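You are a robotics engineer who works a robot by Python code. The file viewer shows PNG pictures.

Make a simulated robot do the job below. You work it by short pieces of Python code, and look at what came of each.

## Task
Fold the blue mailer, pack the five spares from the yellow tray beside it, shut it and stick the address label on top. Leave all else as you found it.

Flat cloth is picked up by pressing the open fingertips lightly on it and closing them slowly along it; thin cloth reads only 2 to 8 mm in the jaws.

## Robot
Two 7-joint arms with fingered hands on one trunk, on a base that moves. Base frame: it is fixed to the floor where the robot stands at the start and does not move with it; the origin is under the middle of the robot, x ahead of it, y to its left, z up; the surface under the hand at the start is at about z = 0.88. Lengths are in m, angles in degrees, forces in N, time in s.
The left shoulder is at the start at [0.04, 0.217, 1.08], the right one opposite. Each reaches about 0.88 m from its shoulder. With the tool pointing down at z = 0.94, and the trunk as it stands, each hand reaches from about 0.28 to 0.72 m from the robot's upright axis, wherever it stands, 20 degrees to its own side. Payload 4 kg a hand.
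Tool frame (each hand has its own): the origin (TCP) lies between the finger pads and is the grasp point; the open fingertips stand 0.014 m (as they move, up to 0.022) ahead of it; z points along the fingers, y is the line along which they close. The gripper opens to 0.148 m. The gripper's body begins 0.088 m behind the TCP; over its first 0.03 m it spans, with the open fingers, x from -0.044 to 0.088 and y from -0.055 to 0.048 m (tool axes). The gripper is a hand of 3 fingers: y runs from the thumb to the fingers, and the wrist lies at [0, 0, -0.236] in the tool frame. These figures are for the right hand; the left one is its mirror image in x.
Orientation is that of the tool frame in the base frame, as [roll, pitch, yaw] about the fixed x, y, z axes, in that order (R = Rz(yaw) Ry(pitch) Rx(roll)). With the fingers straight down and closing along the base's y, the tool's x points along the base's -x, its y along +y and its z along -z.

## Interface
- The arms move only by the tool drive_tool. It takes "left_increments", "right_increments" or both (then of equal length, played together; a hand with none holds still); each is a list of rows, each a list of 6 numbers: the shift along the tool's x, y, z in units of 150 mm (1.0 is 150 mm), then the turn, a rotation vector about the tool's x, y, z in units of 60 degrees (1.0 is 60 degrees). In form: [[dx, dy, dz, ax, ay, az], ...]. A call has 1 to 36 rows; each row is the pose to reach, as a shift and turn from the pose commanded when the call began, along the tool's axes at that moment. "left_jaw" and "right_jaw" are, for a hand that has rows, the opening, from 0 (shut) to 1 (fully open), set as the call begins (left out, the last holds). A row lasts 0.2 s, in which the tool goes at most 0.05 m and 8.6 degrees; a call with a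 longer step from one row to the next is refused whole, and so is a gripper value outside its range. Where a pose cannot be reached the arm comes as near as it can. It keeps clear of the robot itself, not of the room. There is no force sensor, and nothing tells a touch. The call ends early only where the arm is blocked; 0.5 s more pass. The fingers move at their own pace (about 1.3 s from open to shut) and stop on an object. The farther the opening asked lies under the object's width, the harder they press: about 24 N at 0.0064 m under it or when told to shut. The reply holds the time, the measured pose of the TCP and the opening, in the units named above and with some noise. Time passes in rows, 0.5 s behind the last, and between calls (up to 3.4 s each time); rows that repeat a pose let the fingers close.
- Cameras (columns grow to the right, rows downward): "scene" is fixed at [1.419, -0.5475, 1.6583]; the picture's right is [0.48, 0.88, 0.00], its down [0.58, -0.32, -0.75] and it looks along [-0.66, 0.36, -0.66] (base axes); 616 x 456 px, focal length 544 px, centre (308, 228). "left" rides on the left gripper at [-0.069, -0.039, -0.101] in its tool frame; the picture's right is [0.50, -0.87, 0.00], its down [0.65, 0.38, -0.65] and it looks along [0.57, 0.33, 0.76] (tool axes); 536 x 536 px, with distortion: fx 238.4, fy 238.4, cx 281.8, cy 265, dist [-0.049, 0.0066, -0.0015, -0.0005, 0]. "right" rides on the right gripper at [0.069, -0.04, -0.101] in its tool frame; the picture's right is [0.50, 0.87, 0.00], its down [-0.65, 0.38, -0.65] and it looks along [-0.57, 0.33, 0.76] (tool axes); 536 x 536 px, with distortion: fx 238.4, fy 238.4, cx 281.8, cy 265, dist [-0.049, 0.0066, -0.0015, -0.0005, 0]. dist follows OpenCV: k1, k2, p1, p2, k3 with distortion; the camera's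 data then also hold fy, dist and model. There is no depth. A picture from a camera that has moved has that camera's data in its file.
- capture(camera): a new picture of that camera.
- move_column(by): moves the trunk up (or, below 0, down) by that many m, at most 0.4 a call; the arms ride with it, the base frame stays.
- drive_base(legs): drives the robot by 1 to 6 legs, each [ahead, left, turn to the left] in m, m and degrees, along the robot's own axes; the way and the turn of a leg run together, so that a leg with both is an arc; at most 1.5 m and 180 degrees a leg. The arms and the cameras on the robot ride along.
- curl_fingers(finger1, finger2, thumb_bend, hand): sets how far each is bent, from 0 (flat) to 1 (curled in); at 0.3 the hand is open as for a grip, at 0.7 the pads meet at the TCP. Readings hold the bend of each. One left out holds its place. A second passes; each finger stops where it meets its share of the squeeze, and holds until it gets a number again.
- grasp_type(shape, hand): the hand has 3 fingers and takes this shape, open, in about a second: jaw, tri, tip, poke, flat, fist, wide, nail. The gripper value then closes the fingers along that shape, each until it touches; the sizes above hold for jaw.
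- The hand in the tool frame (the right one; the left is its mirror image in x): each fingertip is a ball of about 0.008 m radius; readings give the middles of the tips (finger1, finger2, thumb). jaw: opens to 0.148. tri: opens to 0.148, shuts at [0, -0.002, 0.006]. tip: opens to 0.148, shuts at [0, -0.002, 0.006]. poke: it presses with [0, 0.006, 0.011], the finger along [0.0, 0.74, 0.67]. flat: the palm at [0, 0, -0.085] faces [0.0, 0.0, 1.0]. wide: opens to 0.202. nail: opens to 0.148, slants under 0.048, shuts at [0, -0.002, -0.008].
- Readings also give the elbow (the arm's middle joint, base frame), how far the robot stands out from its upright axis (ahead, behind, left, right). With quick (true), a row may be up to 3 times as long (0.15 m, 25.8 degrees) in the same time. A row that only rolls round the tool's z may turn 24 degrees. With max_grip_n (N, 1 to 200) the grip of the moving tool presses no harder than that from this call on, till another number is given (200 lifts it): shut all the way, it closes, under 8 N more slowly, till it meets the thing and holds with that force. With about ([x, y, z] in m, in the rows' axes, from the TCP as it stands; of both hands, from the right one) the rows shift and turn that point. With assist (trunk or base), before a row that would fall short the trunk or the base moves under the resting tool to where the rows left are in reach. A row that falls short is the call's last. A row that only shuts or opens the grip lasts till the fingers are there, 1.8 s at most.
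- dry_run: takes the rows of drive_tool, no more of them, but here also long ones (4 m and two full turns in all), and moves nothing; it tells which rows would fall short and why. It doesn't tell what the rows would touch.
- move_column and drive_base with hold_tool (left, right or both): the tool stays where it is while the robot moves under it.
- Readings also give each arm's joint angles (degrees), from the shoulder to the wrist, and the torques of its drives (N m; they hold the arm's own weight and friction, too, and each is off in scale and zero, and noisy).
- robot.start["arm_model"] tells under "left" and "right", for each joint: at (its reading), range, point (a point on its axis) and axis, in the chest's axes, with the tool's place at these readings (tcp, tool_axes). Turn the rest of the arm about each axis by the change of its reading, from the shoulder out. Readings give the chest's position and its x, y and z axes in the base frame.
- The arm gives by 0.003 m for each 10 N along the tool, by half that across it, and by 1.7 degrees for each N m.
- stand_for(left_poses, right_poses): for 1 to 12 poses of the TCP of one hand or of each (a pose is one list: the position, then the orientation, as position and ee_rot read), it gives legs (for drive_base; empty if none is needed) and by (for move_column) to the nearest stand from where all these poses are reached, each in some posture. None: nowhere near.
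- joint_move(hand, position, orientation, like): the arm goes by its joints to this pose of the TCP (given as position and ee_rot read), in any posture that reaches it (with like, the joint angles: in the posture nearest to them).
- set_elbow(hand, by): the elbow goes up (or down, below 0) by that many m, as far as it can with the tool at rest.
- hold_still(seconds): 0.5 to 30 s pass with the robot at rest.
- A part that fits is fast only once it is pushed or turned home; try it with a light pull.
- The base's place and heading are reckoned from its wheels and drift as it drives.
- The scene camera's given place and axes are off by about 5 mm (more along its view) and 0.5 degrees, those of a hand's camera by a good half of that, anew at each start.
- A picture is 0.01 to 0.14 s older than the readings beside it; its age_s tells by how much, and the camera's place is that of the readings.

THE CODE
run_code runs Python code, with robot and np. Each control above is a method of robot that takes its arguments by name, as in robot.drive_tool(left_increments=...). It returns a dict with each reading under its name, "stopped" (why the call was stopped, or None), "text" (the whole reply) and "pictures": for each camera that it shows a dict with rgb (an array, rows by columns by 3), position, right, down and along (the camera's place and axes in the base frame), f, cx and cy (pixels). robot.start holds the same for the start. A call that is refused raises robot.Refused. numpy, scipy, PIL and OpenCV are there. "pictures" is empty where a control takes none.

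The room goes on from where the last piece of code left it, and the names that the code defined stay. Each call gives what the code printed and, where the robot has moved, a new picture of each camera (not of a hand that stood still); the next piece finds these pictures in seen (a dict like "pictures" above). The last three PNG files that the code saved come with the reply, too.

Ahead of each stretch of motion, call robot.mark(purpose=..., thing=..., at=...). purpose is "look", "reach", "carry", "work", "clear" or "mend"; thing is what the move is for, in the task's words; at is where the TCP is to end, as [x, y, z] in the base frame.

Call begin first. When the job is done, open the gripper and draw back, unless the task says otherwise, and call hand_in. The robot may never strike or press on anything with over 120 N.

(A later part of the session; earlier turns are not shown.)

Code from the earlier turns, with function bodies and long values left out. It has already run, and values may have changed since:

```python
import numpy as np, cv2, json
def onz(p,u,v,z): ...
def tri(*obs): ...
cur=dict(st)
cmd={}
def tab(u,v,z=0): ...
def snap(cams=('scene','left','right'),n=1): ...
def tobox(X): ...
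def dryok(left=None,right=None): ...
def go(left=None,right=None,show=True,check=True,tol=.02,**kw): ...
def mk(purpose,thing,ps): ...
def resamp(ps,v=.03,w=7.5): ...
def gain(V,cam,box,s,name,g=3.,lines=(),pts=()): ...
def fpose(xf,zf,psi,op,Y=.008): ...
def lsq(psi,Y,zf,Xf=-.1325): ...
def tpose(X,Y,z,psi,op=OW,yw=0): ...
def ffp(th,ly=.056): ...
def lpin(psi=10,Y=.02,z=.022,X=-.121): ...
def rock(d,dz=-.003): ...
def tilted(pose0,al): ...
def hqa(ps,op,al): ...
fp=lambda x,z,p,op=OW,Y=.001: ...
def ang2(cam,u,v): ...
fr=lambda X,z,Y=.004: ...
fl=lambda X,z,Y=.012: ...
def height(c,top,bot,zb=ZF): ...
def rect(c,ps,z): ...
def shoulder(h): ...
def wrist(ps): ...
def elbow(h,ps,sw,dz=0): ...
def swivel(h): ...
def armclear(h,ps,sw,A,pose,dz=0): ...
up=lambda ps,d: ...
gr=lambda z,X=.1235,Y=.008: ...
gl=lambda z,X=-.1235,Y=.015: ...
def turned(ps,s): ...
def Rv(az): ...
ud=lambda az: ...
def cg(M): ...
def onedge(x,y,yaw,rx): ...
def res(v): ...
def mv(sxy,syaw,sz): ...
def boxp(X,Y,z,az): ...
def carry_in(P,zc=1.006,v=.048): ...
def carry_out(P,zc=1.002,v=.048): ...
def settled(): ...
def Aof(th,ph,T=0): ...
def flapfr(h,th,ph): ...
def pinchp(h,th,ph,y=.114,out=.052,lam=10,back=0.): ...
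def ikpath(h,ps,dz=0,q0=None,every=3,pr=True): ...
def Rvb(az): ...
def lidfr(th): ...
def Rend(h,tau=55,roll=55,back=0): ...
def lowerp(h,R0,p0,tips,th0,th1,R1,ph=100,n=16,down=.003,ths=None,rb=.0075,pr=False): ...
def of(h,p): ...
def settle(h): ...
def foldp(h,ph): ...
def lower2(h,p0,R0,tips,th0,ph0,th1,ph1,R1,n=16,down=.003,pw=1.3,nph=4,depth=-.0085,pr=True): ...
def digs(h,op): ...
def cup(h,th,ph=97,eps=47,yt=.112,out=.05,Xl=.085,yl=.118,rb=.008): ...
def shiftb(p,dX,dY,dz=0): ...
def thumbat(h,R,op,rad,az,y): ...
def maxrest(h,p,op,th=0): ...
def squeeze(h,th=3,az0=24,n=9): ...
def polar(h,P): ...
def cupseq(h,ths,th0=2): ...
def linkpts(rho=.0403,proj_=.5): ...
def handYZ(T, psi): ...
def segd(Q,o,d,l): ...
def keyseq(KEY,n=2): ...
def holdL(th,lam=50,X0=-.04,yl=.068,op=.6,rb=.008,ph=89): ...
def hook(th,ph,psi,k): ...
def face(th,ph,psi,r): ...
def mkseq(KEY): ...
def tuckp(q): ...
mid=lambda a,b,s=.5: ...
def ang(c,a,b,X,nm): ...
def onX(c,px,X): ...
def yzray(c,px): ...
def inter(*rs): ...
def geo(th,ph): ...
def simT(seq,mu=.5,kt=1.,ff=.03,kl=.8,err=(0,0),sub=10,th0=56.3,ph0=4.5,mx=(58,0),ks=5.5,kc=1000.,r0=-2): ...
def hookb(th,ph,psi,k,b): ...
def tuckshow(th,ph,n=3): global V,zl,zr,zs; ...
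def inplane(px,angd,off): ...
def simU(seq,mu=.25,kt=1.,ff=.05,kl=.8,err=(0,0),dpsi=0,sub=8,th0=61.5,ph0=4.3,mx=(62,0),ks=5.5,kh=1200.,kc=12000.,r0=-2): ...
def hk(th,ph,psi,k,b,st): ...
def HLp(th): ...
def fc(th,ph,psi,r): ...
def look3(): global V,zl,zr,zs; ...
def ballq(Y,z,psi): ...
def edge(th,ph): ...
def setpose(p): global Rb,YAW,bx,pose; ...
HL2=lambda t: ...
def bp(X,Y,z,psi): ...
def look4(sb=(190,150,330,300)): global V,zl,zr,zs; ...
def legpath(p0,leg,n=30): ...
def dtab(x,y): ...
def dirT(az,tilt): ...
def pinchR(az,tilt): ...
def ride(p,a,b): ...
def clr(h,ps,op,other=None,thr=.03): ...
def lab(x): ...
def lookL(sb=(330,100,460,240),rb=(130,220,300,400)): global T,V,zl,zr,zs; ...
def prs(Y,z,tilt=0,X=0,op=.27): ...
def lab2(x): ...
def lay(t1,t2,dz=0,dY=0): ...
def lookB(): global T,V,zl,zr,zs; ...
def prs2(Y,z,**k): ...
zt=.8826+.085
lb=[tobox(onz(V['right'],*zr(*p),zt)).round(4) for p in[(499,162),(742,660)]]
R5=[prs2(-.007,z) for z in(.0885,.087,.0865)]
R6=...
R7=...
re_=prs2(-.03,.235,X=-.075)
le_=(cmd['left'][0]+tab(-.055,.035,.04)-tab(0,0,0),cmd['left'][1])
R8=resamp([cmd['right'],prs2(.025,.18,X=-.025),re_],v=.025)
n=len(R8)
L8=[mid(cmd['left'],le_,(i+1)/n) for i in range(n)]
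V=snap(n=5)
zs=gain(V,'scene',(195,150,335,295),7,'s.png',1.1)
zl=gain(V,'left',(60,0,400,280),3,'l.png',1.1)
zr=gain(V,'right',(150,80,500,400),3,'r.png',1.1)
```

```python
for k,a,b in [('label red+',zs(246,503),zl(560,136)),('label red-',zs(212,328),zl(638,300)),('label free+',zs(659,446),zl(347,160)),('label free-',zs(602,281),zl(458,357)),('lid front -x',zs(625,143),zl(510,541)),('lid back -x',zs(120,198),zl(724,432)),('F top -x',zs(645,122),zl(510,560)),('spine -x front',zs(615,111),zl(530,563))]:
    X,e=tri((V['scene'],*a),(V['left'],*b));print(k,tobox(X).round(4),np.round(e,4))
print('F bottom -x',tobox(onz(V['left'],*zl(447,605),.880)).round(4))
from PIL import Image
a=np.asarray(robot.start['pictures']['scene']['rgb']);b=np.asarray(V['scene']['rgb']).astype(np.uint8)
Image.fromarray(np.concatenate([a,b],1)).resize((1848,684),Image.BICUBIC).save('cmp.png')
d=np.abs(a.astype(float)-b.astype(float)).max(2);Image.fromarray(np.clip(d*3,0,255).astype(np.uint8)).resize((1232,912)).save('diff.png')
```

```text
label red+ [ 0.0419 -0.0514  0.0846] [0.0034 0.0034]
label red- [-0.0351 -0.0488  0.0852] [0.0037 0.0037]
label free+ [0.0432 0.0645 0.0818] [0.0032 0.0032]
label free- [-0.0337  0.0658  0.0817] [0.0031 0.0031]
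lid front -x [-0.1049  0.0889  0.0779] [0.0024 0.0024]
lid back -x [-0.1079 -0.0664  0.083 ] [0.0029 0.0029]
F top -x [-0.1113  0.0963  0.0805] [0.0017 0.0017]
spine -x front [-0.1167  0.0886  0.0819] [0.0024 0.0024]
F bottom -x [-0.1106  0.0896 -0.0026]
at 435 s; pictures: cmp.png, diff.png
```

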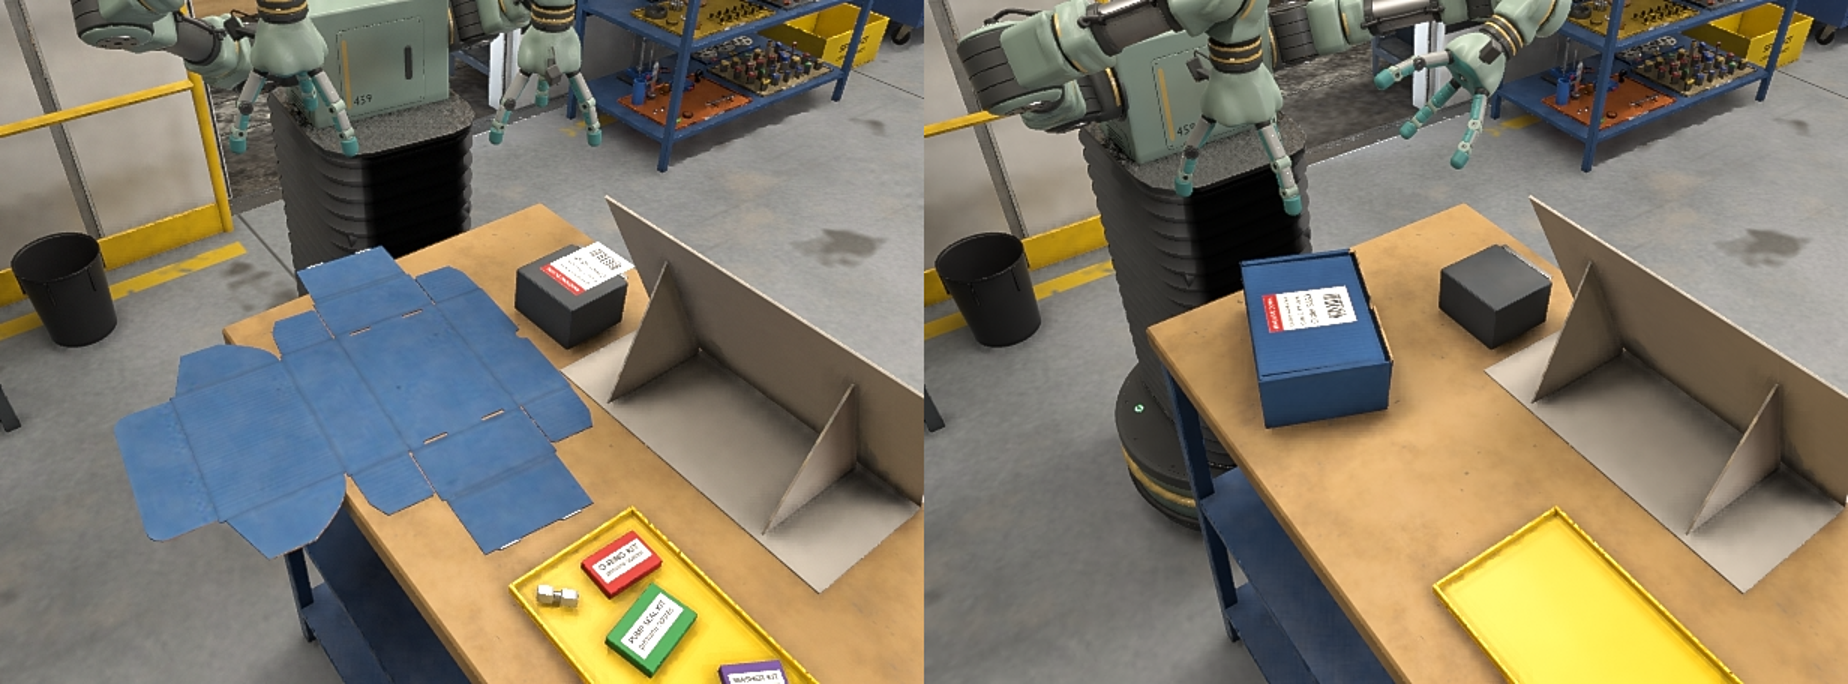

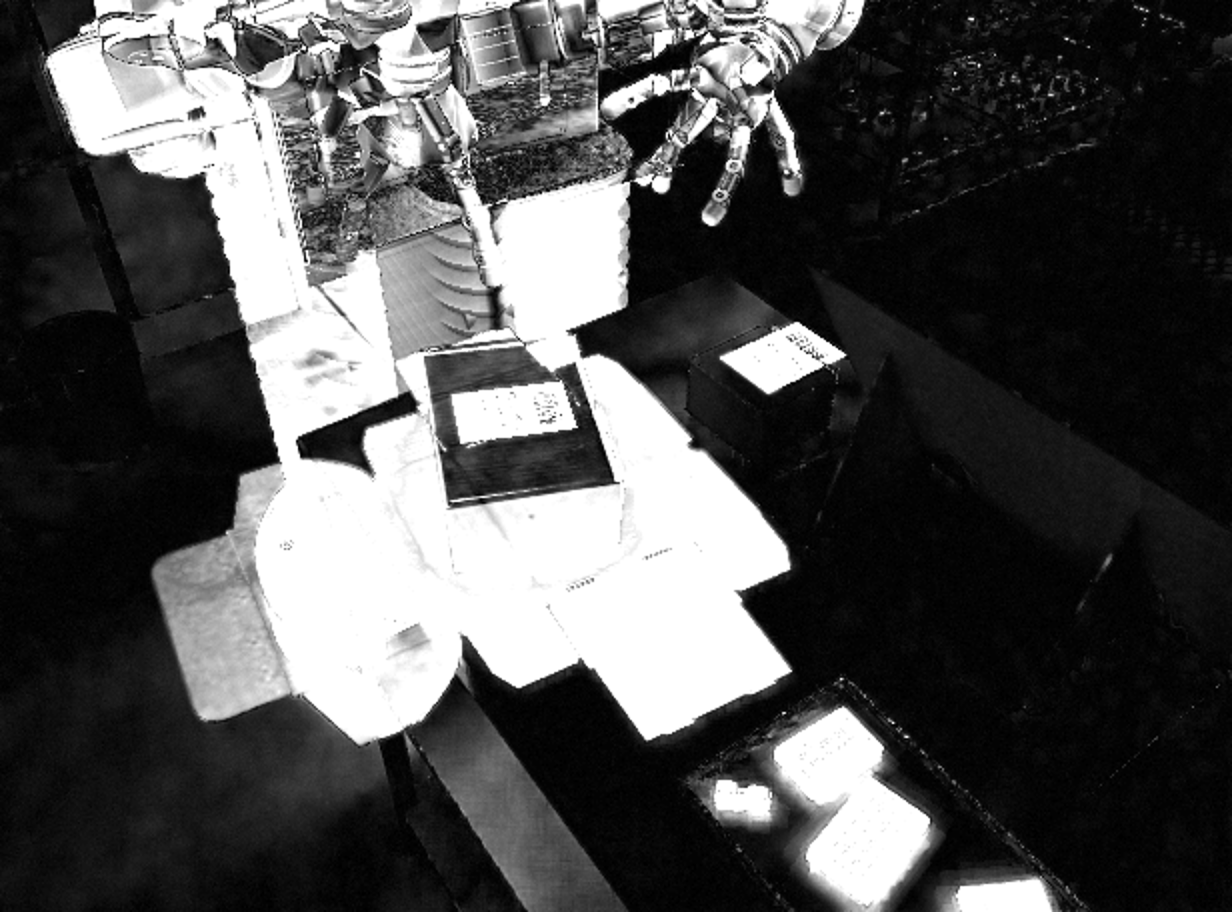

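Request:
hand_in()

```text
Handed in.
```

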